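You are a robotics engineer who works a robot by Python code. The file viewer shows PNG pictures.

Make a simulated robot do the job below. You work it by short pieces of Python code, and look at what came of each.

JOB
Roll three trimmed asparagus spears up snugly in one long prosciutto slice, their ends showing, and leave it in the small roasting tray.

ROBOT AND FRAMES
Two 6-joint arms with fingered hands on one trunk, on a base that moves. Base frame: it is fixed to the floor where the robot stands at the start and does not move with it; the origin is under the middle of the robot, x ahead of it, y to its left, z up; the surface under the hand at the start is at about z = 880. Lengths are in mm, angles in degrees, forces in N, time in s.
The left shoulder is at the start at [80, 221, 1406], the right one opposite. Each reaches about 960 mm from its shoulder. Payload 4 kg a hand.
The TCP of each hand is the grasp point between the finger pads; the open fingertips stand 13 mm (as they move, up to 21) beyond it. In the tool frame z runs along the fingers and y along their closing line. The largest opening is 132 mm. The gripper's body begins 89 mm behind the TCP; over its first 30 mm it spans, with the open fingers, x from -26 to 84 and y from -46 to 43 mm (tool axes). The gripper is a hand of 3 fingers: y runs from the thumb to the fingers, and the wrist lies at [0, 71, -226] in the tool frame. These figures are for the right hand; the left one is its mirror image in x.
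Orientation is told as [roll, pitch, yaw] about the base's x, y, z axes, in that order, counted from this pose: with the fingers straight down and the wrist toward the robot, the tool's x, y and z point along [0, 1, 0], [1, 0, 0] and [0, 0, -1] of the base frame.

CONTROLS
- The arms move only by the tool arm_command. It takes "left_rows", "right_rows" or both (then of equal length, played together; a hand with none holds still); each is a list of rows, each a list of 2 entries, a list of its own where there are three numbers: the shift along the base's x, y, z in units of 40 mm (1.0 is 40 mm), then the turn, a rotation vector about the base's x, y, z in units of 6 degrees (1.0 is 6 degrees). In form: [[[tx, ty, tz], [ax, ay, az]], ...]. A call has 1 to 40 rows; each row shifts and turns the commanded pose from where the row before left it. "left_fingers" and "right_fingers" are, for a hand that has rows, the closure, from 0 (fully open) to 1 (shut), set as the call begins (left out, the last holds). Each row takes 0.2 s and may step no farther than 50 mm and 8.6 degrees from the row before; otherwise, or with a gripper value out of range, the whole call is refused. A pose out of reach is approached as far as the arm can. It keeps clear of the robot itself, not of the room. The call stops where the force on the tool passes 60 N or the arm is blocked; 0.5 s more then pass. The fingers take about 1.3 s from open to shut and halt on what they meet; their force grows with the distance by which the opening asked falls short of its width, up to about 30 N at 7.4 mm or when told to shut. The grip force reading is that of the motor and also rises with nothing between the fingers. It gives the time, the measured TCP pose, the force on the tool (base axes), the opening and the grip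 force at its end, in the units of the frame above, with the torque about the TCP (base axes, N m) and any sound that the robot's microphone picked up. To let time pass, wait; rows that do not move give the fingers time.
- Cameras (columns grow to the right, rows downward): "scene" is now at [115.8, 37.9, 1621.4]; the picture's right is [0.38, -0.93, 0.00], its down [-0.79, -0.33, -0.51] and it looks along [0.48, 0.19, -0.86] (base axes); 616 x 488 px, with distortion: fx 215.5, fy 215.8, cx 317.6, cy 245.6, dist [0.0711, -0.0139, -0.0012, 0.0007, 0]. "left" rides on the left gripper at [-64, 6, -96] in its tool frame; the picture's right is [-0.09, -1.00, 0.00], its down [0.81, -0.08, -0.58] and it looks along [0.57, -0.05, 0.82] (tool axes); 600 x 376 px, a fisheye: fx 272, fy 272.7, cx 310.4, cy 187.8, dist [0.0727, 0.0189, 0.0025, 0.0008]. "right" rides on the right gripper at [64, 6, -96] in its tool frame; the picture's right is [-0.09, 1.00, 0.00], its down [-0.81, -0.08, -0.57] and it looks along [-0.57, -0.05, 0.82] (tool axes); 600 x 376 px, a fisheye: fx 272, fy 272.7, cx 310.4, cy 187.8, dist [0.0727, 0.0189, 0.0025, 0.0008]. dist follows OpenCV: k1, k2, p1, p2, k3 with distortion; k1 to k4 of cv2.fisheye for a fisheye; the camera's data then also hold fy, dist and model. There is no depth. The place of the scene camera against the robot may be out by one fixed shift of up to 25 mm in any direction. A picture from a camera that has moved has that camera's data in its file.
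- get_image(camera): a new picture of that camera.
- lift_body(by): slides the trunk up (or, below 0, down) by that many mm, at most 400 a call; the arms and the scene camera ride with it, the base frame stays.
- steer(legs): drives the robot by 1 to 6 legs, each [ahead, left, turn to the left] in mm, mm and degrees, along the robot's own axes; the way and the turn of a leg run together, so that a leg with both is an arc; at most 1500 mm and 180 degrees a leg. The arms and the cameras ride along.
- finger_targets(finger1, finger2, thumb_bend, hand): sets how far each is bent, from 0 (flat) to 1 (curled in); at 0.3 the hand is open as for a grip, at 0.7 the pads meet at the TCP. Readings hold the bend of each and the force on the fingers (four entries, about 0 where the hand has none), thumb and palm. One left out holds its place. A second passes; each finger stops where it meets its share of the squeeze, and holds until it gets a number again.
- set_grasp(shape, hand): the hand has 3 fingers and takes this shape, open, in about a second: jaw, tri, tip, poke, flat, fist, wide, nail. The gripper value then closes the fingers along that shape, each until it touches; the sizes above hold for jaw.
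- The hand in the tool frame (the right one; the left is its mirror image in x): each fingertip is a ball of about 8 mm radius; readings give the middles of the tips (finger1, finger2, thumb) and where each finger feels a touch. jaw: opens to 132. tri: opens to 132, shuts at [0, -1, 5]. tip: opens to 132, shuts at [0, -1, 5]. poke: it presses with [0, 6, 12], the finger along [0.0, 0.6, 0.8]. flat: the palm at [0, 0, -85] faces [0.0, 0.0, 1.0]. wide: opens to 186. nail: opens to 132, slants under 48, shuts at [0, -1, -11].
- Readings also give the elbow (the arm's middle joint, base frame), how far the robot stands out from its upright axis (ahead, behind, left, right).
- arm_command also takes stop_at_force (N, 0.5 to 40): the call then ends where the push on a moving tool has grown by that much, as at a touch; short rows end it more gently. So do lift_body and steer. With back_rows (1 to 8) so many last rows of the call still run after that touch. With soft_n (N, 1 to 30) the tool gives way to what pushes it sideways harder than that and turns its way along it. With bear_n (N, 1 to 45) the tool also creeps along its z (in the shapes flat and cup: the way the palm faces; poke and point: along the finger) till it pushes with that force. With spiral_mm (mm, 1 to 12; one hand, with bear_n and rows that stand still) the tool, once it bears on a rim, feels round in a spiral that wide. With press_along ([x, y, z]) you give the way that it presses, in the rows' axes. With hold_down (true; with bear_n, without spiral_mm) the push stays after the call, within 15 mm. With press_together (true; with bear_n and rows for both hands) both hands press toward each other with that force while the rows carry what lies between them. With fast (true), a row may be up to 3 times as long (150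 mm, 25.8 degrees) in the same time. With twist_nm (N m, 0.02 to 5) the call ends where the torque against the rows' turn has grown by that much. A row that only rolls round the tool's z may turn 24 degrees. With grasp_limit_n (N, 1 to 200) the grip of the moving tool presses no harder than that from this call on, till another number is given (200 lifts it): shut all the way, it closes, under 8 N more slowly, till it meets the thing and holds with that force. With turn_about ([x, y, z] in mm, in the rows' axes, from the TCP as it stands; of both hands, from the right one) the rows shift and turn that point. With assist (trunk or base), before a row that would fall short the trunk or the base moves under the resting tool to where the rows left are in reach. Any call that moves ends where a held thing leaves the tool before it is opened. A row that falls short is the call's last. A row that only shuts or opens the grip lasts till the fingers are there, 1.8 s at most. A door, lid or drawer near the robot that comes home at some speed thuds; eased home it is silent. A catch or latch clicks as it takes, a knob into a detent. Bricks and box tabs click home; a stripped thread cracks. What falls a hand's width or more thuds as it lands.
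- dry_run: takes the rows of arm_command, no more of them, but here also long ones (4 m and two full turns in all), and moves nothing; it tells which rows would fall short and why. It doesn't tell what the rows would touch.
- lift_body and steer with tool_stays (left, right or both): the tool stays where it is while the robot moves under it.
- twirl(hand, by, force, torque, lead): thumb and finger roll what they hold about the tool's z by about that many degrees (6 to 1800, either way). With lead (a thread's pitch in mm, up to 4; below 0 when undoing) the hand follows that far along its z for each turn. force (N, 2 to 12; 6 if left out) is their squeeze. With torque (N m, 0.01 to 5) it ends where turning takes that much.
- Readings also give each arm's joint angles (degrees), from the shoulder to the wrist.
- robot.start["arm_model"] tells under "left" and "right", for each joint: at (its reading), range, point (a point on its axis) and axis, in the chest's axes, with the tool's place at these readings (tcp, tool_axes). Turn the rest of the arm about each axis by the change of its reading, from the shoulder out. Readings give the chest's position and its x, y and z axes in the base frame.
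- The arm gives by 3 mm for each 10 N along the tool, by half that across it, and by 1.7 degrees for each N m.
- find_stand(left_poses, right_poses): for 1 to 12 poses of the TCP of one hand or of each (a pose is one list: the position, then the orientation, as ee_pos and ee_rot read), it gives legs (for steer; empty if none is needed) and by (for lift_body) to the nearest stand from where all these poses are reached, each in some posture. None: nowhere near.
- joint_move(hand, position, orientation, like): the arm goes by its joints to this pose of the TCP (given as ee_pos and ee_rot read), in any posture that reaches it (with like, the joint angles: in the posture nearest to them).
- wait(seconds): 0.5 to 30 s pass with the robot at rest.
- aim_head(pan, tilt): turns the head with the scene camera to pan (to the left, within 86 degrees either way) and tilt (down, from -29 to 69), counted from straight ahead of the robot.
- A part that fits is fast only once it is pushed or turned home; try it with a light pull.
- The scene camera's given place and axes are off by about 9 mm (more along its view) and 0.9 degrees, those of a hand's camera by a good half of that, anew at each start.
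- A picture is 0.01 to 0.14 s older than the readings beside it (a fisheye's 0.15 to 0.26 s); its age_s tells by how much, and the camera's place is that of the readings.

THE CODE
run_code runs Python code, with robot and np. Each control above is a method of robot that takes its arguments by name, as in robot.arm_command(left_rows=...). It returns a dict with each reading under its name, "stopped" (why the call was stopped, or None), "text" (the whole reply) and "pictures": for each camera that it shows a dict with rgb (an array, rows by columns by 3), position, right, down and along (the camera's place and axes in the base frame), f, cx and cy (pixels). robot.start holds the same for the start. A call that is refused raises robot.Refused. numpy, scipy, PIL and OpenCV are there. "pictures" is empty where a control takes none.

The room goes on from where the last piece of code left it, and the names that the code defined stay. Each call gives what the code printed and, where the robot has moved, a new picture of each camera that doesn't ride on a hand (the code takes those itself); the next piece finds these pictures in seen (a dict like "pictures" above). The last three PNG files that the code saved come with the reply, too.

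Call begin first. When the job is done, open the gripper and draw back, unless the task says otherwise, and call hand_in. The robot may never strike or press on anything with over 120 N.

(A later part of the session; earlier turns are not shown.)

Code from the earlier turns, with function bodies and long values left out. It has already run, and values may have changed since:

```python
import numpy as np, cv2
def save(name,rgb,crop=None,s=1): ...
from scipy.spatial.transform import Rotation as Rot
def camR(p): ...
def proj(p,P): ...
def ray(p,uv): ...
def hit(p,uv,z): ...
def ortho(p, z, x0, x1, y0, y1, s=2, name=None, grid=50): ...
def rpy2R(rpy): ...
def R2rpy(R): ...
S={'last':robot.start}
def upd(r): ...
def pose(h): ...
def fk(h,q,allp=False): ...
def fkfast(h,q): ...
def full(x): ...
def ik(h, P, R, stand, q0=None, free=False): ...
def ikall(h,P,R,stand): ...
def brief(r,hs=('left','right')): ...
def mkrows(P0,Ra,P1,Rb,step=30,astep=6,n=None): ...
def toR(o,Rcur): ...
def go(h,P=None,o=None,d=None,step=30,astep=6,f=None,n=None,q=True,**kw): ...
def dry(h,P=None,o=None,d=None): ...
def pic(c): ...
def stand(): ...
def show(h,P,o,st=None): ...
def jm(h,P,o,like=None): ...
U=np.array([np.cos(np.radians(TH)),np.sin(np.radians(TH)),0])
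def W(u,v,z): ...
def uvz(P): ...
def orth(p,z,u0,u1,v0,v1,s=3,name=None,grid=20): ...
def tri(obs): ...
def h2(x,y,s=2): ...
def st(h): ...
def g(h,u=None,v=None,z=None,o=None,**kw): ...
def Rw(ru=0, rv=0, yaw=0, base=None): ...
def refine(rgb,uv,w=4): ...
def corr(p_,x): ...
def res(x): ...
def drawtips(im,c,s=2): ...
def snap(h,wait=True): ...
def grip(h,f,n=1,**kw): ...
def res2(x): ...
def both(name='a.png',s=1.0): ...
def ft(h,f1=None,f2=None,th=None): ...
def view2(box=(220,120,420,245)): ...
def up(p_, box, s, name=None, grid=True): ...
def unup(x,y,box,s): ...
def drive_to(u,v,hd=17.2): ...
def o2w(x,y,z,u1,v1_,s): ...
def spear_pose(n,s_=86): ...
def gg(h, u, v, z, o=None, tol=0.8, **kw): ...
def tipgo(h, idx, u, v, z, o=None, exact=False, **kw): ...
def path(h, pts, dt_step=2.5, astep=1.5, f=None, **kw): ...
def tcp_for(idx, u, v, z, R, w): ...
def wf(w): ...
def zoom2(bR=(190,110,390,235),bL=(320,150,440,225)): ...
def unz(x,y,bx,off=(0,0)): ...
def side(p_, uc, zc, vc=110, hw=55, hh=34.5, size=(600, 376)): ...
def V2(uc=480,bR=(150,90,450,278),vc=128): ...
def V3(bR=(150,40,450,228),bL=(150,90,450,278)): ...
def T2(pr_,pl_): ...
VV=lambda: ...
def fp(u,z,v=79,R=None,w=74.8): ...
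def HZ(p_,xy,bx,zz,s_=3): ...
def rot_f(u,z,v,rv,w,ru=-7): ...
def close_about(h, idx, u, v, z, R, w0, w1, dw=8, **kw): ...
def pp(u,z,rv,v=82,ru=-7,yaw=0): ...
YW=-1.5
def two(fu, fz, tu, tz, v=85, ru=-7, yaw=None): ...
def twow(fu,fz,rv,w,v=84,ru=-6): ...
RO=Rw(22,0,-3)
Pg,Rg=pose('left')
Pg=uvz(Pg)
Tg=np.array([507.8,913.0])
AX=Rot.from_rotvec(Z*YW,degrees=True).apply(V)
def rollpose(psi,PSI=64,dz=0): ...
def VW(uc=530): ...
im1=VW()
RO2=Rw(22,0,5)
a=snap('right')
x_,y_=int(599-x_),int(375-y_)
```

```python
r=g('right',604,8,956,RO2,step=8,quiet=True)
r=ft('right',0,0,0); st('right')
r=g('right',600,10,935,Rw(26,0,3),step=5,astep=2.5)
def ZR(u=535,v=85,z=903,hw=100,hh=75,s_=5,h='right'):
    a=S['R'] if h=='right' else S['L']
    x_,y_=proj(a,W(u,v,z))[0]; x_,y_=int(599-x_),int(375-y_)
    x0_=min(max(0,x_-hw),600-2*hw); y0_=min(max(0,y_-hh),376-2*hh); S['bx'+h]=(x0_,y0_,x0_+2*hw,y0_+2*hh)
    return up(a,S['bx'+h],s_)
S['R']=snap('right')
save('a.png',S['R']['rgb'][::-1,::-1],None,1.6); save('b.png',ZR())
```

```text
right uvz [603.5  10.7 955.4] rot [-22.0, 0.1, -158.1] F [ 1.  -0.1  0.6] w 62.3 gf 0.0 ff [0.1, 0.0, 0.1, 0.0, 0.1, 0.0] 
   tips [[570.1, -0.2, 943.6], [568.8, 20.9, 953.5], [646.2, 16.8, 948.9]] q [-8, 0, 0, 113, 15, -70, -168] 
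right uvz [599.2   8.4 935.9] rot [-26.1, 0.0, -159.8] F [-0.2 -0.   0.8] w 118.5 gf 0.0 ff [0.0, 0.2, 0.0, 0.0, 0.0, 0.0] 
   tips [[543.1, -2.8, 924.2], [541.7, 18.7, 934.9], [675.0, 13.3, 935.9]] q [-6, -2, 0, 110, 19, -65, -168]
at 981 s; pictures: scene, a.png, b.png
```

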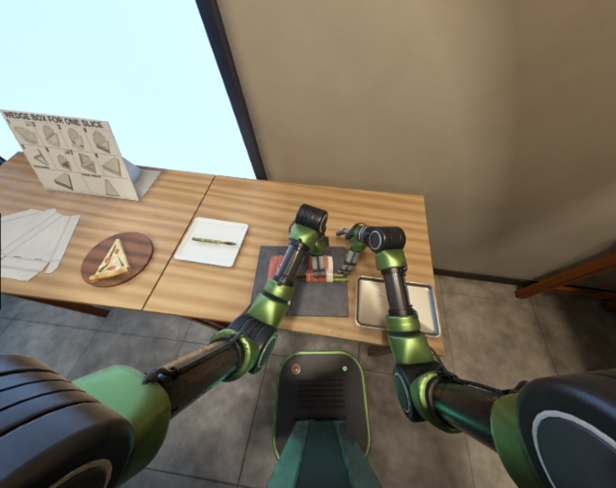

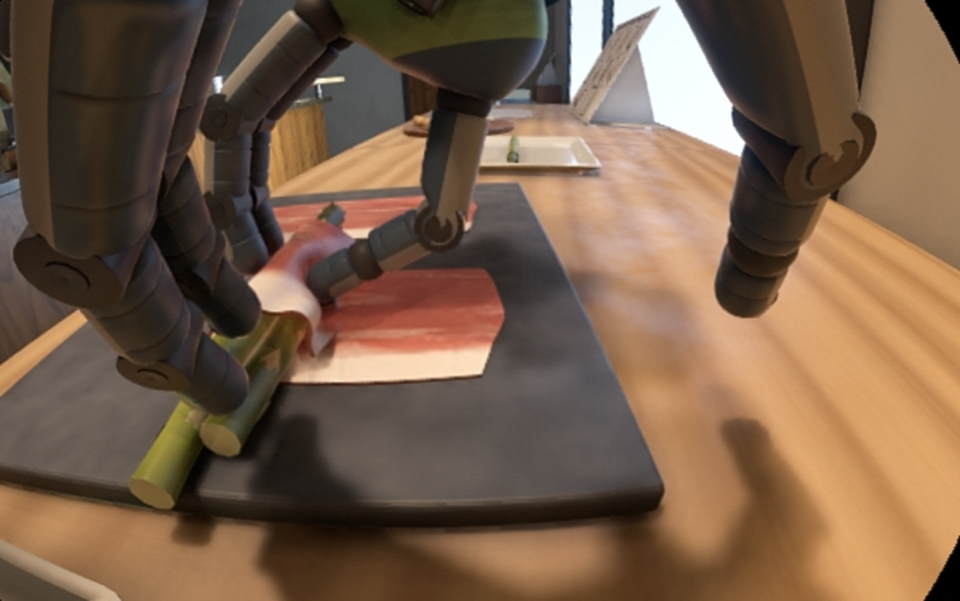

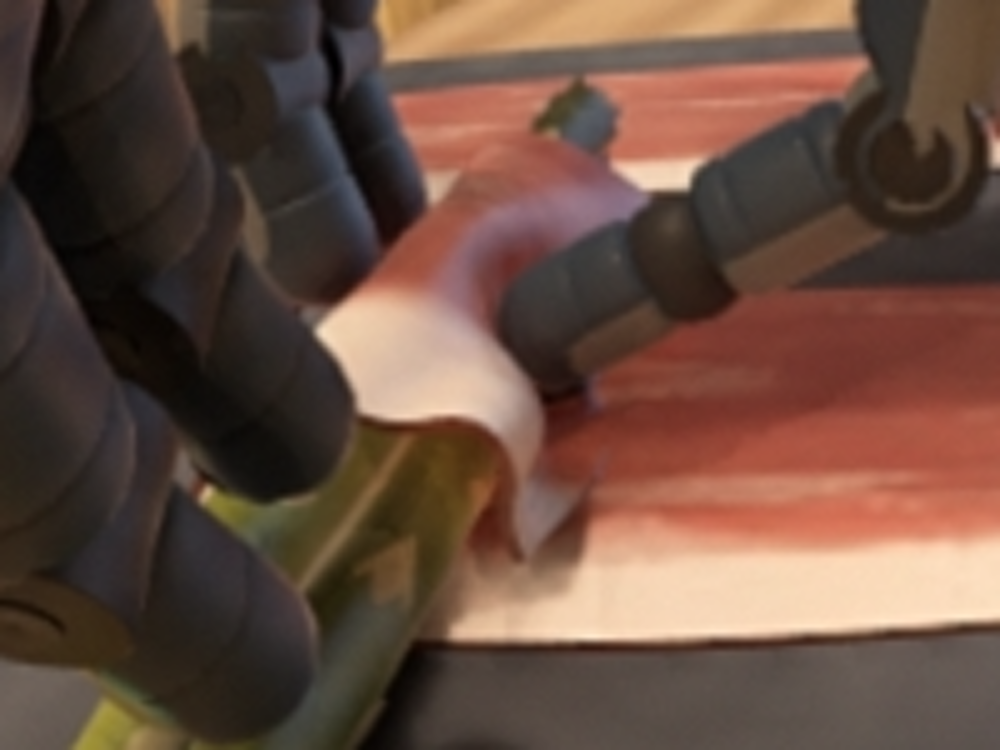

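```python
r=g('right',600,5,965,Rw(24,0,0),step=8,astep=2.5,f=wf(90),grasp_limit_n=200)
r=g('right',525,-28,945,RO,step=8,astep=2.5,f=0.15,quiet=True)
r=g('right',525,-28,935,RO,step=8,astep=2.5)
def Tpose(tu,tz,psi,v=None):
    off=np.array([Pg[0]-Tg[0],Pg[2]-Tg[1]]); c_,s2_=np.cos(np.radians(psi)),np.sin(np.radians(psi))
    o2=np.array([c_*off[0]+s2_*off[1],-s2_*off[0]+c_*off[1]])
    return (tu+o2[0],Pg[1] if v is None else v,tz+o2[1],Rot.from_rotvec(AX*psi,degrees=True).as_matrix()@Rg)
im1=VW()
r=path('left',[Tpose(526,914.5,30),Tpose(523.5,914,15),Tpose(521.5,913.3,0)],dt_step=1.5,astep=2)
im2=VW()
save('a.png',np.vstack([im1,im2]))
```

```text
right uvz [600.8   5.6 963.3] rot [-23.9, 0.0, -163.3] F [ 0.1  0.4 -0.8] w 89.0 gf 0.0 ff [0.0, 0.0, 0.0, 0.0, 0.0, 0.0] 
   tips [[548.8, -3.1, 954.1], [547.6, 18.7, 963.7], [654.5, 7.0, 959.2]] q [-8, -2, 0, 115, 13, -70, -162] 
right uvz [525.1 -28.3 933.6] rot [-21.9, -0.3, -166.0] F [0.1 0.4 0.4] w 111.7 gf 0.0 ff [0.1, 0.1, 0.1, 0.0, 0.0, 0.1] 
   tips [[460.8, -34.4, 924.7], [463.3, -12.1, 933.4], [589.3, -29.7, 929.2]] q [-5, -15, 0, 123, 12, -65, -164] 
left uvz [515.9  86.5 923.7] rot [6.0, 11.4, -164.4] F [-0.1 -1.7  0.6] w 15.9 gf 2.0 ff [0.0, 0.1, 0.1, 0.0, 0.0, 0.0] 
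   tips [[502.1, 99.1, 914.3], [501.2, 74.2, 917.8], [532.6, 85.5, 923.3]] q [-40, -11, 0, 118, -29, -63, -136]
at 993 s; pictures: scene, a.png
```

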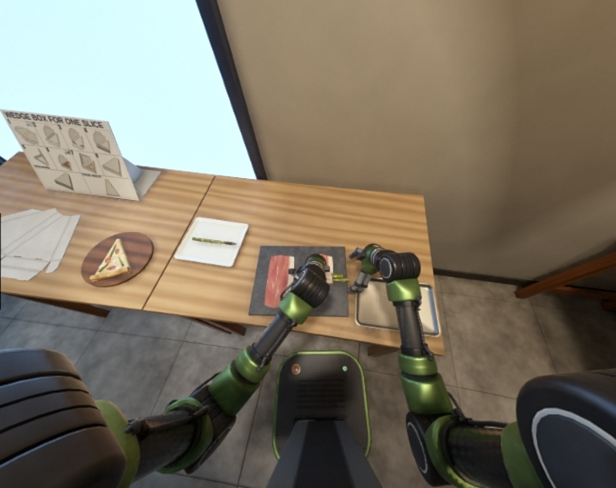

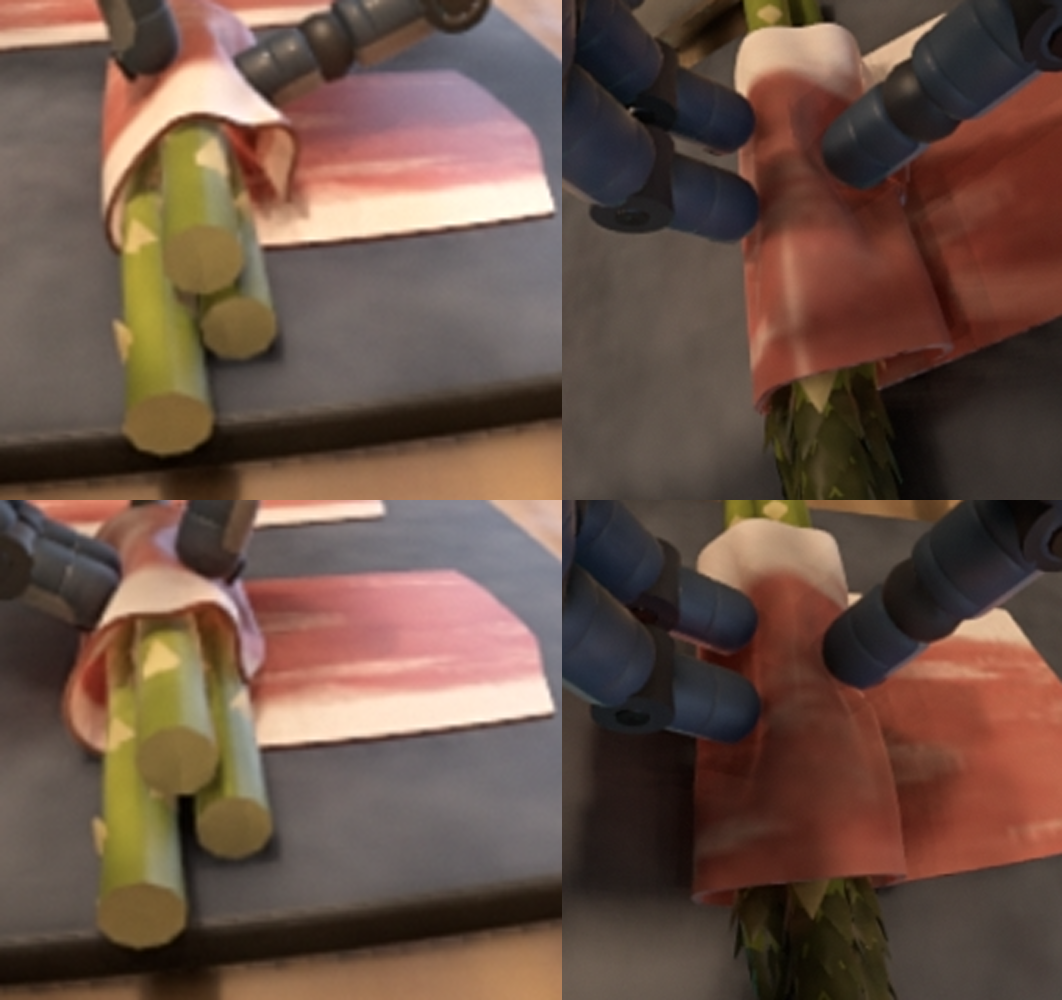

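```python
bq=(210,110,390,270)
Tb=HZ(S['R'],(175,262),bq,915,3.125); Rb=HZ(S['R'],(142,415),bq,899,3.125); Fb=HZ(S['R'],(235,328),bq,899,3.125)
print('T',Tb,'R',Rb,'F',Fb)
RR=Rw(0,0,-1)
uc=(Rb[0]+Fb[0])/2-0.3
dry('right',W(uc,12,908.3),RR)
r=path('right',[(uc,-10,940,Rw(10,0,-1)),(uc,12,930,RR)],dt_step=5,astep=2.5,f=wf(56))
r=gg('right',uc,12,908.6,RR,step=3); st('right')
im1=VV(); save('a.png',im1)
```

```text
T [517.4   1.2 915. ] R [509.1 -17.3 899. ] F [526.7   1.7 899. ]
every row is in reach
right fingertips at the last pose, as now bent (base frame): [[433.0, 133.0, 904.0], [427.0, 156.0, 904.0], [554.0, 180.0, 905.0]]
right uvz [517.8  10.9 930. ] rot [-0.1, 0.3, -164.1] F [-0.4 -0.8 -0.3] w 55.5 gf 0.1 ff [0.0, 0.0, 0.1, 0.0, 0.0, 0.0] 
   tips [[481.3, -0.8, 925.1], [482.3, 23.9, 925.3], [555.1, 10.1, 926.3]] q [-28, -10, 0, 121, -19, -75, -152] 
right uvz [516.3  12.6 908.9] rot [-0.1, 0.0, -164.1] F [ 0.9 -1.1  0.2] w 55.5 gf 0.0 ff [0.1, 0.1, 0.0, 0.0, 0.1, 0.0] 
   tips [[479.8, 0.9, 904.2], [480.8, 25.6, 904.4], [553.6, 11.8, 905.0]] q [-28, -10, 0, 118, -19, -72, -150]
at 999 s; pictures: scene, a.png
```

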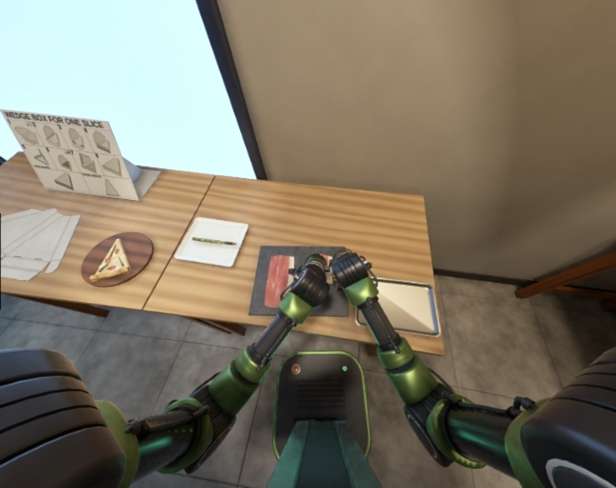

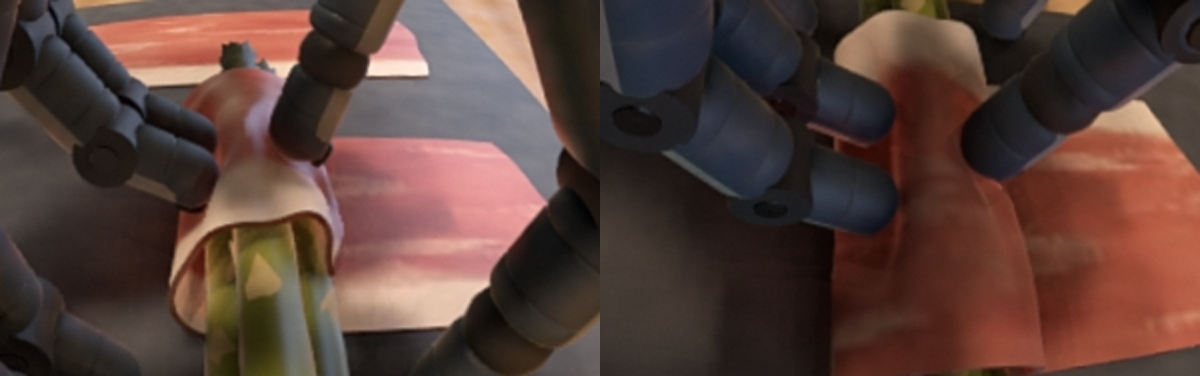

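```python
r=g('right',517.3,13,908.4,RR,n=2,f=wf(36),quiet=True)
r=grip('right',0.9,n=6,grasp_limit_n=4); st('right')
def both_go(PL,RLs,PR,RRs,n,**kw):
    a0,Ra=pose('left'); b0,Rb_=pose('right')
    r=upd(robot.arm_command(left_rows=mkrows(a0,Ra,W(*PL),RLs,50,8,n),right_rows=mkrows(b0,Rb_,W(*PR),RRs,50,8,n),**kw))
    if r['stopped']: print(r['stopped'])
    st('left'); st('right'); return r
im1=VV()
qL=Tpose(508.2,913.2,0,85)
r=both_go(qL[:3],qL[3],(505.8,13,908.4),RR,11)
im2=VV(); save('a.png',np.vstack([im1,im2]))
```

```text
right uvz [517.1  11.7 908.7] rot [-0.1, 0.1, -164.1] F [ 0.8 -1.  -0.1] w 25.0 gf 4.1 ff [1.8, 2.2, 0.0, 0.0, 4.1, 0.1] 
   tips [[495.9, -0.4, 903.8], [496.9, 24.2, 903.6], [537.4, 11.8, 904.5]] q [-28, -10, 0, 117, -19, -72, -150] 
left uvz [507.7  84.8 923.3] rot [6.5, 11.4, -164.2] F [0.9 1.4 3.3] w 16.7 gf 1.9 ff [0.0, 0.0, 0.0, 0.0, 0.0, 0.1] 
   tips [[494.2, 96.0, 915.0], [493.0, 72.4, 917.6], [524.4, 83.8, 922.9]] q [-42, -12, 0, 119, -30, -63, -135] 
right uvz [507.5  13.6 907.7] rot [0.3, 0.0, -163.8] F [ 0.3  0.1 -0.7] w 25.4 gf 3.6 ff [2.4, 1.3, 0.0, 0.1, 3.7, 0.0] 
   tips [[485.8, 1.2, 902.3], [487.1, 26.0, 902.5], [527.8, 13.8, 903.5]] q [-29, -12, 0, 119, -20, -72, -150]
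at 1012 s; pictures: scene, a.png
```

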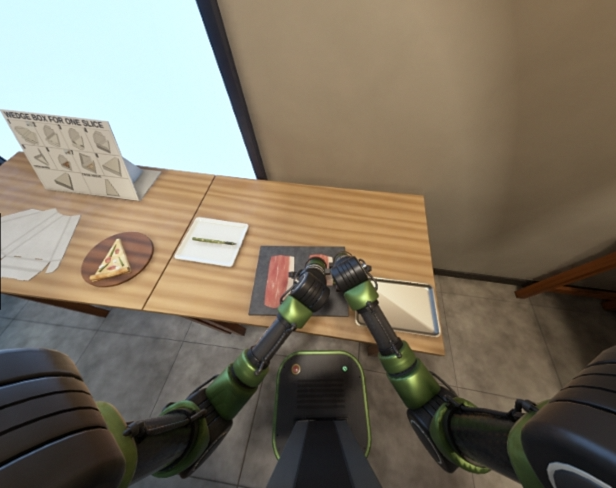

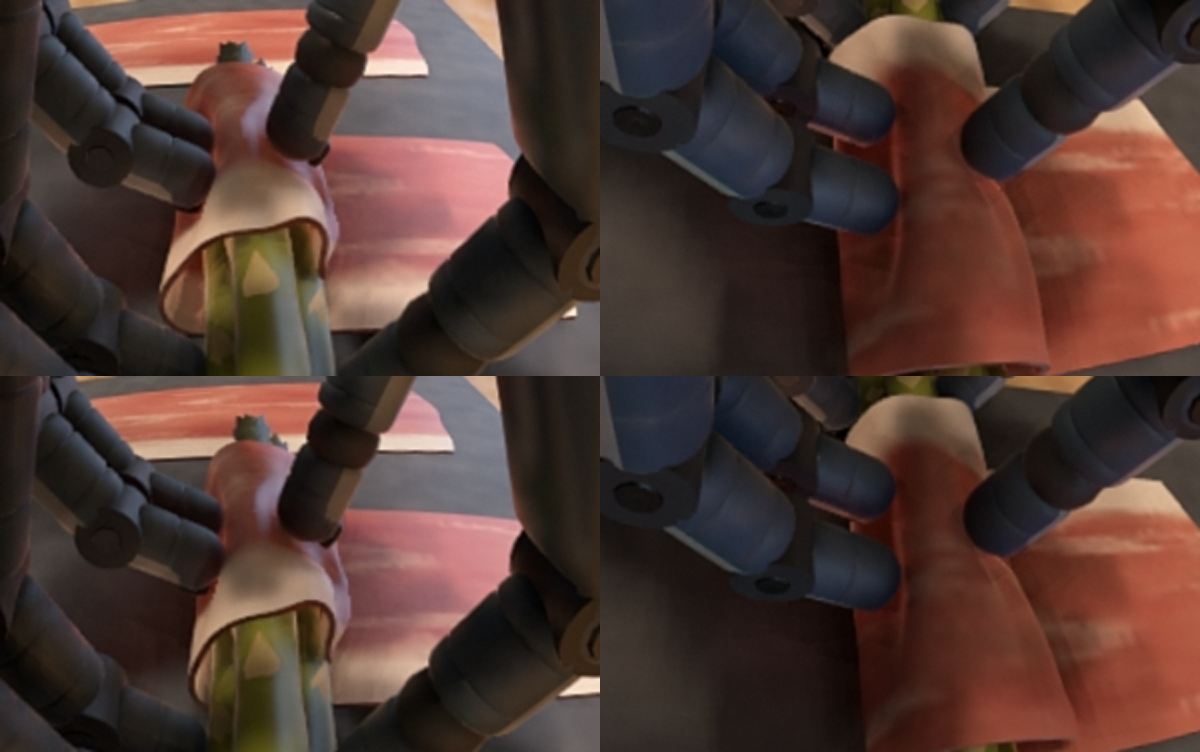

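```python
RLn=pose('left')[1]
r=g('left',507.5,85,924.6,RLn,n=2,f=wf(24),grasp_limit_n=200,quiet=True)
r=g('left',507.5,85,927,RLn,n=2,f=wf(36),quiet=True)
im1=VV(); st('left')
upd(robot.wait(seconds=8)); im2=VV()
upd(robot.wait(seconds=8)); im3=VV()
save('a.png',np.vstack([im1,im2,im3]))
```

```text
left uvz [504.7  83.8 924.2] rot [6.5, 11.3, -164.2] F [-0.2 -0.2  1.5] w 23.0 gf 0.1 ff [0.1, 0.1, 0.0, 0.0, 0.0, 0.1] 
   tips [[486.8, 95.3, 914.5], [485.7, 71.3, 916.9], [525.8, 82.8, 924.6]] q [-42, -13, 0, 119, -30, -63, -135] 
   !! short by 3.1
clock: 1015.3
left_ee_pos: [458.1, 227.7, 924.2]
left_ee_rot: [6.5, 11.3, -164.2]
left_ft_force: [-0.1, -0.2, 1.5]
left_torque: [0.0, 0.0, -0.01]
left_width: 23.0
left_finger_force: 0.1
left_shape: jaw
left_bend: [0.63, 0.63, 0.63]
left_finger forces: [0.1, 0.1, 0.0, 0.0, 0.0, 0.1]
left_fingertips: [[-11.7, 19.6, 4.7], [12.4, 19.8, 4.9], [0.1, -20.8, 3.8]]
left_joint angles: [-41.9, -12.6, 0.0, 11
left uvz [508.6  85.7 926.3] rot [6.5, 11.3, -164.2] F [ 0.   0.4 -0.1] w 34.5 gf 0.0 ff [0.1, 0.0, 0.1, 0.1, 0.0, 0.0] 
   tips [[485.2, 97.3, 913.5], [483.1, 74.1, 917.5], [535.9, 84.9, 927.9]] q [-41, -12, 0, 119, -29, -63, -136]
at 1036 s; pictures: scene, a.png
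```

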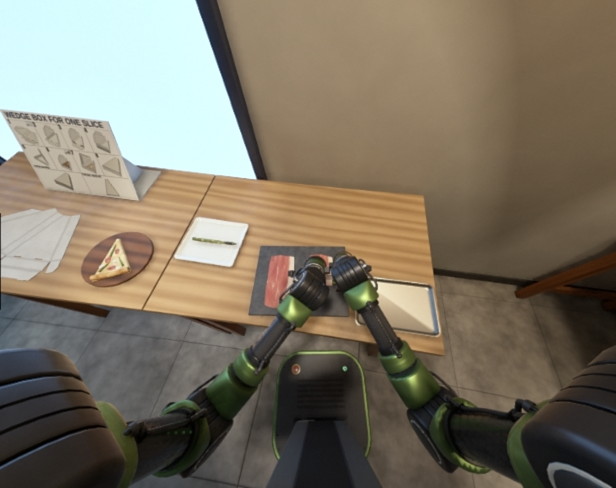

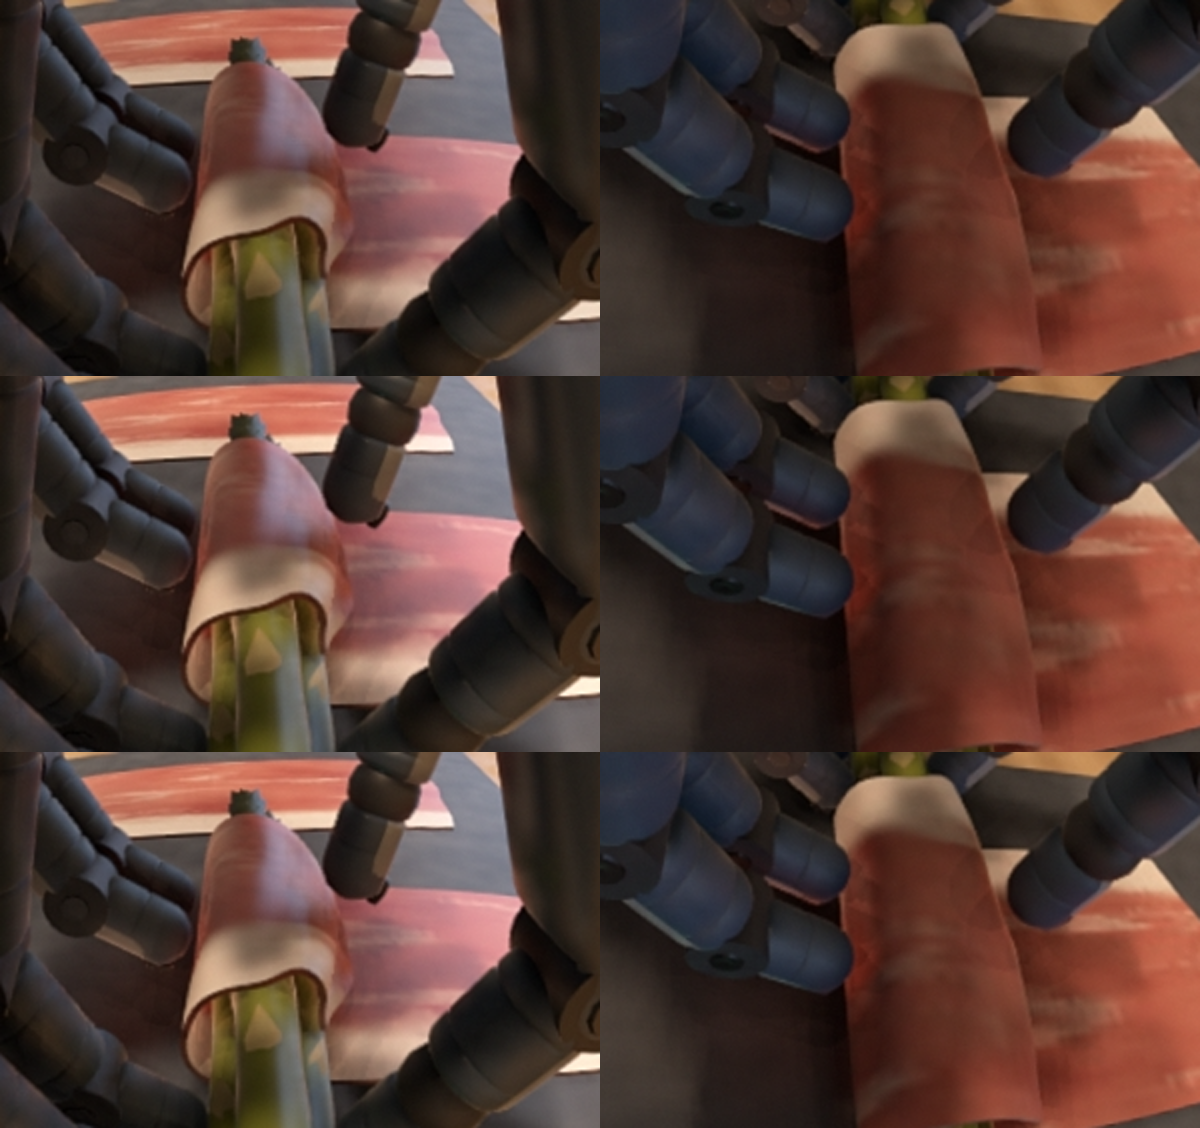

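```python
import linecache
ks=sorted([k for k in linecache.cache if k.startswith('code')],key=lambda s_:int(s_[4:]))
print(len(ks))
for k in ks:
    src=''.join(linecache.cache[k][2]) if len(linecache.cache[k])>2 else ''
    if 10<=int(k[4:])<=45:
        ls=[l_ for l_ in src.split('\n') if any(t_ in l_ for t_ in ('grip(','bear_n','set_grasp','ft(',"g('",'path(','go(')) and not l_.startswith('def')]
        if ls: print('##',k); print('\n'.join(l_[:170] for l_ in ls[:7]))
```

```text
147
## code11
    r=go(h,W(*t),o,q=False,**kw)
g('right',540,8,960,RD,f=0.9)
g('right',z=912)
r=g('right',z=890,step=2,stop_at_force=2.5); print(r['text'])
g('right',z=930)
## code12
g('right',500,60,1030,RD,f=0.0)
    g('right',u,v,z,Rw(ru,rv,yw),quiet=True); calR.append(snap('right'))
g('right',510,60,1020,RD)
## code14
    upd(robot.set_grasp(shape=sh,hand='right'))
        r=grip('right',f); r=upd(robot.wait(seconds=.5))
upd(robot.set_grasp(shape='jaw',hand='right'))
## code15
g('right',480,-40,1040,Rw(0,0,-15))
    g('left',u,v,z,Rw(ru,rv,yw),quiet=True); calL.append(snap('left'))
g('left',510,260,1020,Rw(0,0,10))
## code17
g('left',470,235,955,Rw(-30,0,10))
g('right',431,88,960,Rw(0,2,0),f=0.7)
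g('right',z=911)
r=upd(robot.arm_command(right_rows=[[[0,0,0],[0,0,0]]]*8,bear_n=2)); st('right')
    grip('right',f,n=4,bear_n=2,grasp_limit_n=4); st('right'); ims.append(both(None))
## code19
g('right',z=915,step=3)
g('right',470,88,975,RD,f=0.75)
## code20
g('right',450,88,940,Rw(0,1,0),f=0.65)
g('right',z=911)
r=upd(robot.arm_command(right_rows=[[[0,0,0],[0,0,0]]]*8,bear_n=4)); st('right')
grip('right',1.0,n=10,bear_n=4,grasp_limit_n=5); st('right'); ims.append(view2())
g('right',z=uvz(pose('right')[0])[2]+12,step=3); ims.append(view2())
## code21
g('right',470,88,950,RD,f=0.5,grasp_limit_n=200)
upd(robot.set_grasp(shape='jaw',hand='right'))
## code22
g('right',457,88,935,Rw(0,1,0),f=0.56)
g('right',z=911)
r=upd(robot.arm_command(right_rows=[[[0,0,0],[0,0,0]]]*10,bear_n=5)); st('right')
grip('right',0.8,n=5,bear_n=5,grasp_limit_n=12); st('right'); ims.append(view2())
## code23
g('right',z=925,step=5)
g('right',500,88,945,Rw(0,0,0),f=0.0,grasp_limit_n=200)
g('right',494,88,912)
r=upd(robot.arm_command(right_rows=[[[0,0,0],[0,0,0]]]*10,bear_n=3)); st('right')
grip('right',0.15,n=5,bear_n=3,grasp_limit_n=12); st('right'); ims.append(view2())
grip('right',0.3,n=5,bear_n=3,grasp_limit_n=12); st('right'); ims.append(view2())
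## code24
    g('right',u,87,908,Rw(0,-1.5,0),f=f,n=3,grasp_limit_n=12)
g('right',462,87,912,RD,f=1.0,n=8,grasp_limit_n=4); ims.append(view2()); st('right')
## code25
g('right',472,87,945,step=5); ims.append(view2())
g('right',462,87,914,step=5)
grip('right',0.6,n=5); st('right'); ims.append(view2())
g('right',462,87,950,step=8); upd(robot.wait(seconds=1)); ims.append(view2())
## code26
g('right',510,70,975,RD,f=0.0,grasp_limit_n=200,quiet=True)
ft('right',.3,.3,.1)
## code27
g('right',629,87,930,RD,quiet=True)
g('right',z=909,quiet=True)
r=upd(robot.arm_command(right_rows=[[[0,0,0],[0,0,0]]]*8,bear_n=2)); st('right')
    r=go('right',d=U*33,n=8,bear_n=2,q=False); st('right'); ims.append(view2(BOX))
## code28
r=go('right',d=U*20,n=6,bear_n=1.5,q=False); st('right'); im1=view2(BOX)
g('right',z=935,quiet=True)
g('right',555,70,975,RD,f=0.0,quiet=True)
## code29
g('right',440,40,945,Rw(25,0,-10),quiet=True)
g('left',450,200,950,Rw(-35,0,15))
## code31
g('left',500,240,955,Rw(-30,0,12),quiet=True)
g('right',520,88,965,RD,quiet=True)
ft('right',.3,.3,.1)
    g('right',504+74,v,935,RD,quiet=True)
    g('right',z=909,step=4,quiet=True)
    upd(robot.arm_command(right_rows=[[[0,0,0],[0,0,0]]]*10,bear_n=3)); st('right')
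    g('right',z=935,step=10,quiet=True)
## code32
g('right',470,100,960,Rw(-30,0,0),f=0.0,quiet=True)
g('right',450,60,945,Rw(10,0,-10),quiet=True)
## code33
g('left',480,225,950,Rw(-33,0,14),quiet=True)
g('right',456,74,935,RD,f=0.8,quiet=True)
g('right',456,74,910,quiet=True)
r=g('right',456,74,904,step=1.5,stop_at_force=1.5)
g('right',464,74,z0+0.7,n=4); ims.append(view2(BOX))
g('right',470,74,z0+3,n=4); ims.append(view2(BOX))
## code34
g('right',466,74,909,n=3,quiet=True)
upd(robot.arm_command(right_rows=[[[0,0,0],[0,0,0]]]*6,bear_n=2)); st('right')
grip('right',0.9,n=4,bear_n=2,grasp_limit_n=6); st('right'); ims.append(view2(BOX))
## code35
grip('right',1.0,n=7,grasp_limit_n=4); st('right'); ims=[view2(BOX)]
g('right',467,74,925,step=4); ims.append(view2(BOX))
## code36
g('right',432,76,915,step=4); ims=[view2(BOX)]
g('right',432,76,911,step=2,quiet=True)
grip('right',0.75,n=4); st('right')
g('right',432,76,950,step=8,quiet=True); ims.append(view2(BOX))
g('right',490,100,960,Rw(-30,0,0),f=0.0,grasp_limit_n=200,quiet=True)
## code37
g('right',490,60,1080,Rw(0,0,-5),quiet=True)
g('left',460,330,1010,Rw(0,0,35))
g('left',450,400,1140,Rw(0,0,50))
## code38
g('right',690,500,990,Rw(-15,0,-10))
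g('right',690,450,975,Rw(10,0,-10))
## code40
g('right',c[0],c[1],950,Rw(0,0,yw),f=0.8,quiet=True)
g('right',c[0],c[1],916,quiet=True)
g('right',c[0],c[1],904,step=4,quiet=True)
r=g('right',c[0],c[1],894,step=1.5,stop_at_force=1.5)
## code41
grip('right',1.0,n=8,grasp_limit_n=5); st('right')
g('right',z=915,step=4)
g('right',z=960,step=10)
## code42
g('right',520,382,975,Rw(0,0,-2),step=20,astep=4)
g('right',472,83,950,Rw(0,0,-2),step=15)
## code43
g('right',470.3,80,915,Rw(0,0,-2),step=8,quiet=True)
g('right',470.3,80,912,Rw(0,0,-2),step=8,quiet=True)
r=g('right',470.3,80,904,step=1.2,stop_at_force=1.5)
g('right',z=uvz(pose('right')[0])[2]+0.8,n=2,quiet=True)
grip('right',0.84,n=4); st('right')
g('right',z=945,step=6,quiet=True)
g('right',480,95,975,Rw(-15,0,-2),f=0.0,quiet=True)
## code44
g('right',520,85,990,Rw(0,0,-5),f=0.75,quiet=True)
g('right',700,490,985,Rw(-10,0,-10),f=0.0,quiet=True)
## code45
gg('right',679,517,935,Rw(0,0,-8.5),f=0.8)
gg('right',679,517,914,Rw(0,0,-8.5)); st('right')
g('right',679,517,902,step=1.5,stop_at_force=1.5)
at 1036 s; pictures: none, as the robot has not moved
```

```python
r=path('left',[(505,86,935,RLn),(507,88,960,Rw(-6,-5,YW)),(560,90,962,Rw(-5,0,YW)),(600,86,945,Rw(-3,2,YW))],dt_step=7,astep=2.5,f=wf(60))
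im1=VV()
save('a.png',np.hstack([S['R']['rgb'][::-1,::-1],S['L']['rgb'][::-1,::-1][:,::-1]]))
save('b.png',orth(S['L'],892.7,480,665,10,150,5))
for ru_ in (-2,-3,-4):
    print(ru_)
    for q_ in (pp(530,975,0,85,ru_,YW),pp(500,955,-20,85,ru_,YW),pp(478,932,-35,85,ru_,YW)): dry('left',W(*q_[:3]),q_[3])
```

```text
left uvz [600.1  84.2 946.4] rot [3.1, -1.8, -164.5] F [-0.   0.2  0.7] w 58.7 gf 0.0 ff [0.0, 0.0, 0.0, 0.1, 0.0, 0.0] 
   tips [[562.9, 96.9, 941.9], [561.8, 73.4, 943.4], [638.7, 82.6, 941.4]] q [-30, 8, 0, 105, -15, -77, -152] 
-2
every row is in reach
left fingertips at the last pose, as now bent (base frame): [[443.0, 239.0, 973.0], [448.0, 216.0, 974.0], [519.0, 248.0, 974.0]]
every row is in reach
left fingertips at the last pose, as now bent (base frame): [[416.0, 231.0, 940.0], [422.0, 208.0, 941.0], [488.0, 239.0, 967.0]]
every row is in reach
left fingertips at the last pose, as now bent (base frame): [[400.0, 226.0, 909.0], [405.0, 202.0, 909.0], [462.0, 231.0, 953.0]]
-3
every row is in reach
left fingertips at the last pose, as now bent (base frame): [[443.0, 239.0, 973.0], [448.0, 216.0, 974.0], [519.0, 248.0, 974.0]]
every row is in reach
left fingertips at the last pose, as now bent (base frame): [[417.0, 231.0, 940.0], [422.0, 208.0, 941.0], [488.0, 239.0, 967.0]]
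every row is in reach
left fingertips at the last pose, as now bent (base frame): [[400.0, 226.0, 909.0], [405.0, 202.0, 909.0], [462.0, 231.0, 954.0]]
-4
every row is in reach
left fingertips at the last pose, as now bent (base frame): [[443.0, 239.0, 972.0], [448.0, 216.0, 974.0], [519.0, 248.0, 974.0]]
every row is in reach
left fingertips at the last pose, as now bent (base frame): [[417.0, 231.0, 940.0], [422.0, 208.0, 941.0], [488.0, 239.0, 967.0]]
every row is in reach
left fingertips at the last pose, as now bent (base frame): [[400.0, 226.0, 908.0], [405.0, 203.0, 909.0], [462.0, 231.0, 954.0]]
at 1047 s; pictures: scene, a.png, b.png
```

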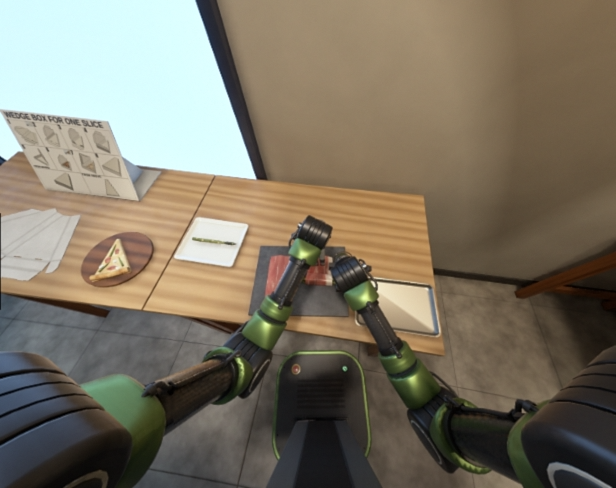

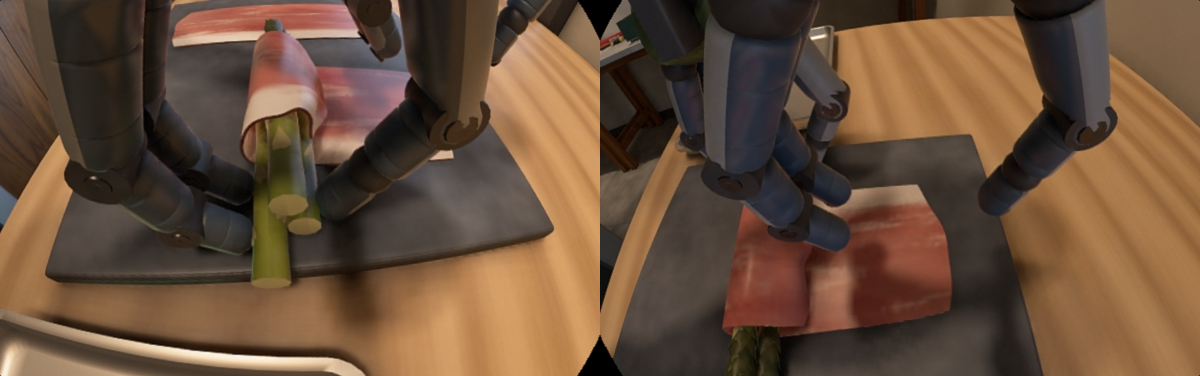

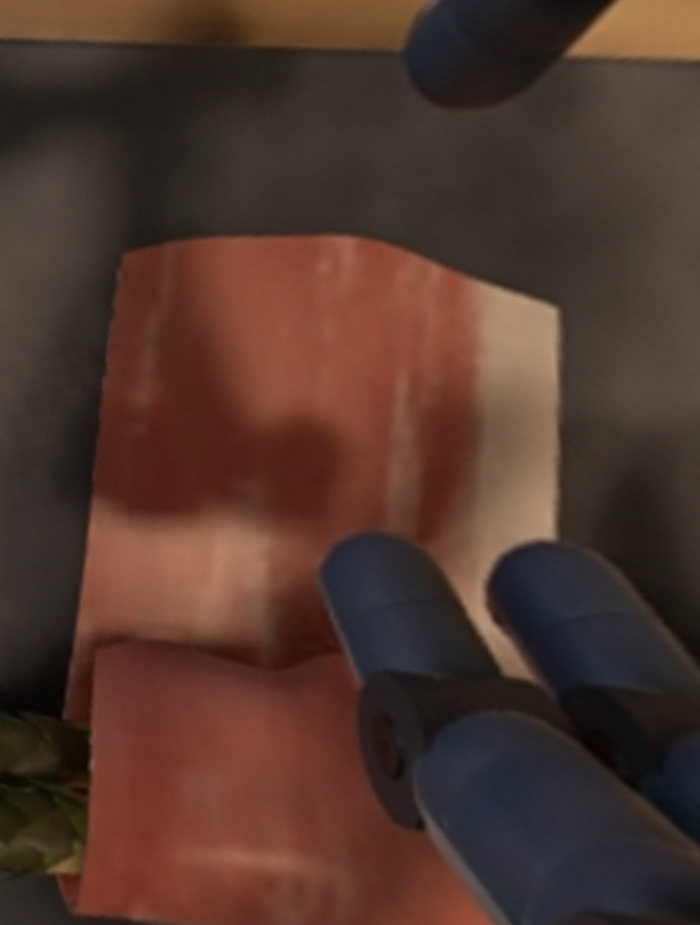

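```python
RT=Rw(-2,2,-3)
r=g('left',596.5,84,925,RT,step=5,f=wf(35),quiet=True)
r=gg('left',596.5,84,912,RT,step=3); st('left')
r=g('left',596.5,84,903,RT,step=0.9,stop_at_force=1.5)
def VT():
    a=snap('right'); b=snap('left',False); S['R'],S['L']=a,b
    return np.hstack([cv2.resize(up(a,(300,20,500,170),1),(600,450),interpolation=cv2.INTER_CUBIC),cv2.resize(up(b,(170,140,410,320),1)[:,::-1],(600,450),interpolation=cv2.INTER_CUBIC)])
save('a.png',VT())
```

```text
left uvz [597.3  85.8 913.3] rot [2.1, -1.9, -166.0] F [-0.3  0.1  0.2] w 35.3 gf 0.1 ff [0.0, 0.1, 0.0, 0.0, 0.0, 0.0] 
   tips [[572.6, 98.8, 908.9], [572.0, 74.5, 909.7], [624.2, 84.0, 908.3]] q [-30, 7, 0, 101, -16, -72, -152] 
left uvz [597.8  82.5 907.8] rot [2.0, -2.0, -166.0] F [0.6 0.3 0.4] w 35.6 gf 0.0 ff [0.1, 0.1, 0.1, 0.1, 0.3, 0.1] 
   tips [[572.0, 94.9, 903.4], [572.6, 71.2, 904.2], [624.7, 80.7, 902.8]] q [-31, 7, 0, 100, -16, -72, -151] STOP stopped in row 9 (left hand): the force on the tool changed by as much as was asked; the commanded pose now lies on the row's line, as far along as the tool got
at 1057 s; pictures: scene, a.png
```

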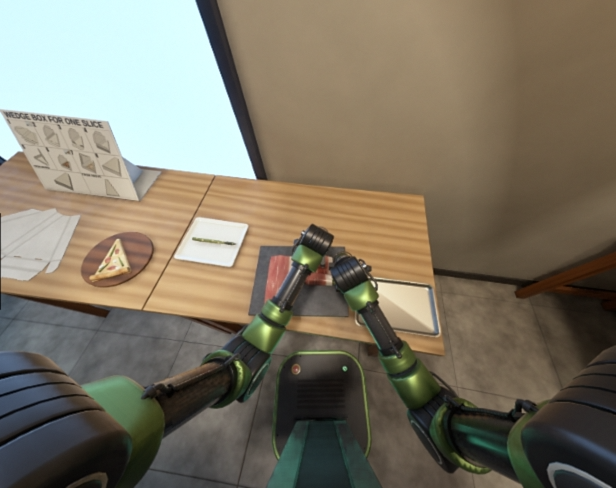

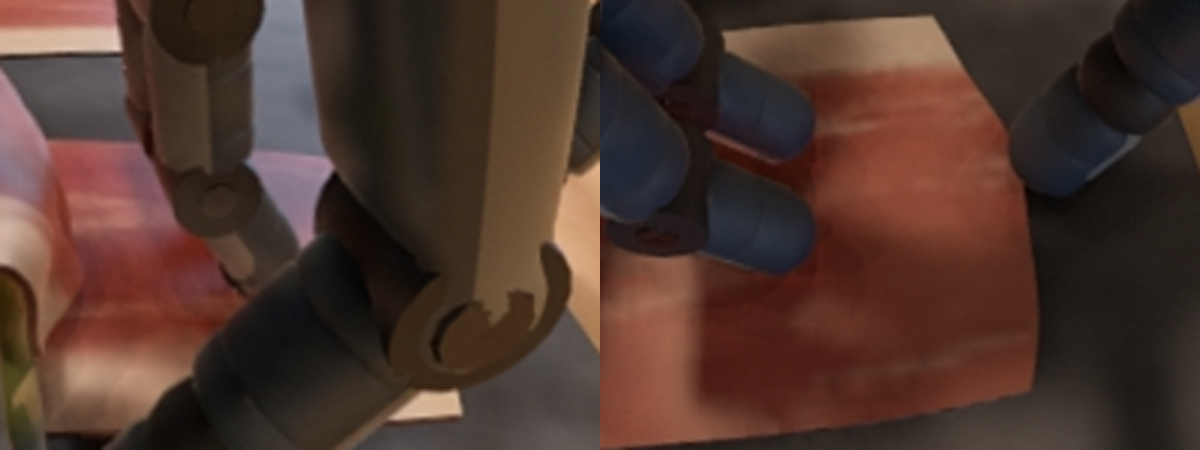

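```python
r=upd(robot.arm_command(left_rows=[[[0,0,0],[0,0,0]]]*6,bear_n=2.5)); st('left')
r=go('left',d=-U*4,n=5,f=wf(23),bear_n=2.5,grasp_limit_n=6,q=False); st('left')
im1=VT()
save('a.png',im1)
```

```text
left uvz [597.6  82.8 907.7] rot [2.0, -1.8, -165.8] F [0.7 1.6 2.6] w 35.3 gf 0.1 ff [0.1, 0.1, 0.1, 0.0, 2.2, 0.0] 
   tips [[573.0, 96.2, 903.0], [572.4, 71.3, 904.0], [624.6, 81.0, 902.7]] q [-31, 6, 0, 100, -16, -71, -151] 
left uvz [595.6  83.8 907.5] rot [2.0, -1.9, -165.9] F [-0.8  0.5  2.6] w 22.3 gf 0.1 ff [0.0, 0.0, 0.0, 0.1, 2.5, 0.1] 
   tips [[577.7, 96.0, 902.3], [575.7, 72.3, 903.1], [614.8, 82.6, 903.4]] q [-31, 6, 0, 100, -16, -72, -151] STOP stopped in row 3 (left hand): the held thing left the tool; the commanded pose is now the measured one
at 1064 s; pictures: scene, a.png
```

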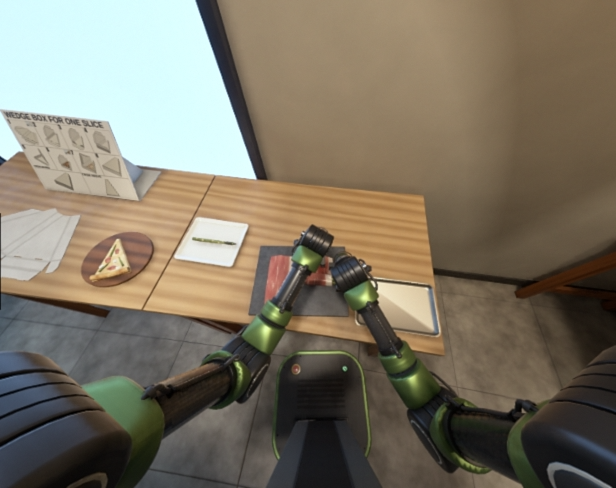

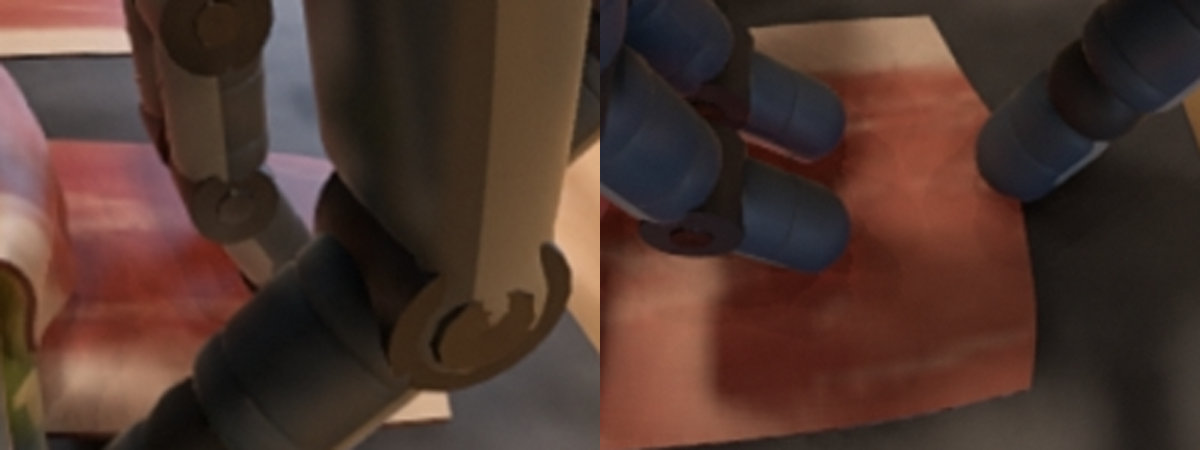

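```python
RT=Rw(-2,-1.2,-3)
c_=uvz(pose('left')[0])
r=go('left',W(c_[0]-0.2,c_[1],c_[2]-1.0),RT,n=4,q=False); st('left')
r=upd(robot.arm_command(left_rows=[[[0,0,0],[0,0,0]]]*7,bear_n=4)); st('left')
r=upd(robot.wait(seconds=1)); st('left'); print(S['last']['left_torque'])
```

```text
left uvz [595.6  84.  907.9] rot [1.8, 0.9, -165.9] F [-0.6 -0.5  4.2] w 24.1 gf 0.1 ff [0.0, 0.0, 0.0, 0.1, 0.1, 0.0] 
   tips [[577.0, 97.5, 902.9], [575.5, 72.7, 903.2], [616.3, 83.1, 904.1]] q [-32, 5, 0, 101, -18, -69, -150] 
left uvz [595.5  82.7 907.7] rot [1.8, 0.9, -165.9] F [-1.1 -0.3  5.3] w 24.3 gf 0.1 ff [0.1, 0.1, 0.0, 0.1, 0.0, 0.0] 
   tips [[576.3, 95.6, 901.9], [575.4, 71.4, 903.0], [616.2, 81.7, 903.9]] q [-32, 5, 0, 101, -18, -69, -150] 
left uvz [595.5  82.7 907.7] rot [1.7, 0.9, -166.0] F [-0.4 -0.6  4.6] w 23.8 gf 0.1 ff [0.0, 0.1, 0.0, 0.1, 0.0, 0.1] 
   tips [[576.8, 95.2, 902.5], [575.4, 71.4, 903.0], [616.2, 81.7, 903.9]] q [-32, 5, 0, 101, -18, -69, -150] 
[0.04, 0.13, -0.04]
at 1070 s; pictures: scene
```

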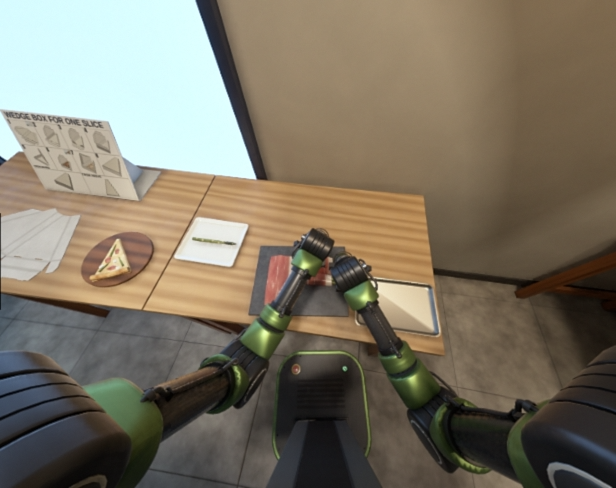

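```python
RT=Rw(-2,0.6,-3)
c_=uvz(pose('left')[0])
r=go('left',W(c_[0],c_[1],c_[2]-0.8),RT,n=3,q=False); st('left')
r=upd(robot.arm_command(left_rows=[[[0,0,0],[0,0,0]]]*5,bear_n=4)); st('left')
r=go('left',d=-U*4,n=5,f=wf(13),bear_n=4,grasp_limit_n=7,q=False); st('left')
im1=VT()
save('a.png',im1)
```

```text
left uvz [595.4  82.7 907.7] rot [2.2, -0.1, -165.9] F [0.5 0.5 5.2] w 23.9 gf 0.0 ff [0.0, 0.0, 0.1, 0.1, 0.0, 0.0] 
   tips [[577.6, 95.3, 901.0], [575.2, 71.4, 903.4], [616.1, 81.7, 903.6]] q [-31, 5, 0, 101, -17, -70, -150] 
left uvz [595.6  83.6 906.6] rot [2.2, -0.2, -166.0] F [0.5 0.  2.8] w 24.8 gf 0.0 ff [0.0, 0.0, 0.1, 0.1, 0.0, 0.0] 
   tips [[575.1, 96.6, 900.6], [575.3, 72.3, 902.3], [616.2, 82.6, 902.4]] q [-31, 5, 0, 101, -17, -70, -150] 
left uvz [593.9  83.6 907.9] rot [2.2, -0.2, -166.1] F [0.5 0.2 2.6] w 13.1 gf 0.1 ff [0.0, 0.0, 0.0, 0.0, 0.1, 0.0] 
   tips [[582.4, 96.4, 902.8], [578.5, 72.3, 903.3], [609.3, 82.8, 903.4]] q [-31, 5, 0, 101, -17, -70, -150] STOP stopped in row 3 (left hand): the held thing left the tool; the commanded pose is now the measured one
at 1078 s; pictures: scene, a.png
```

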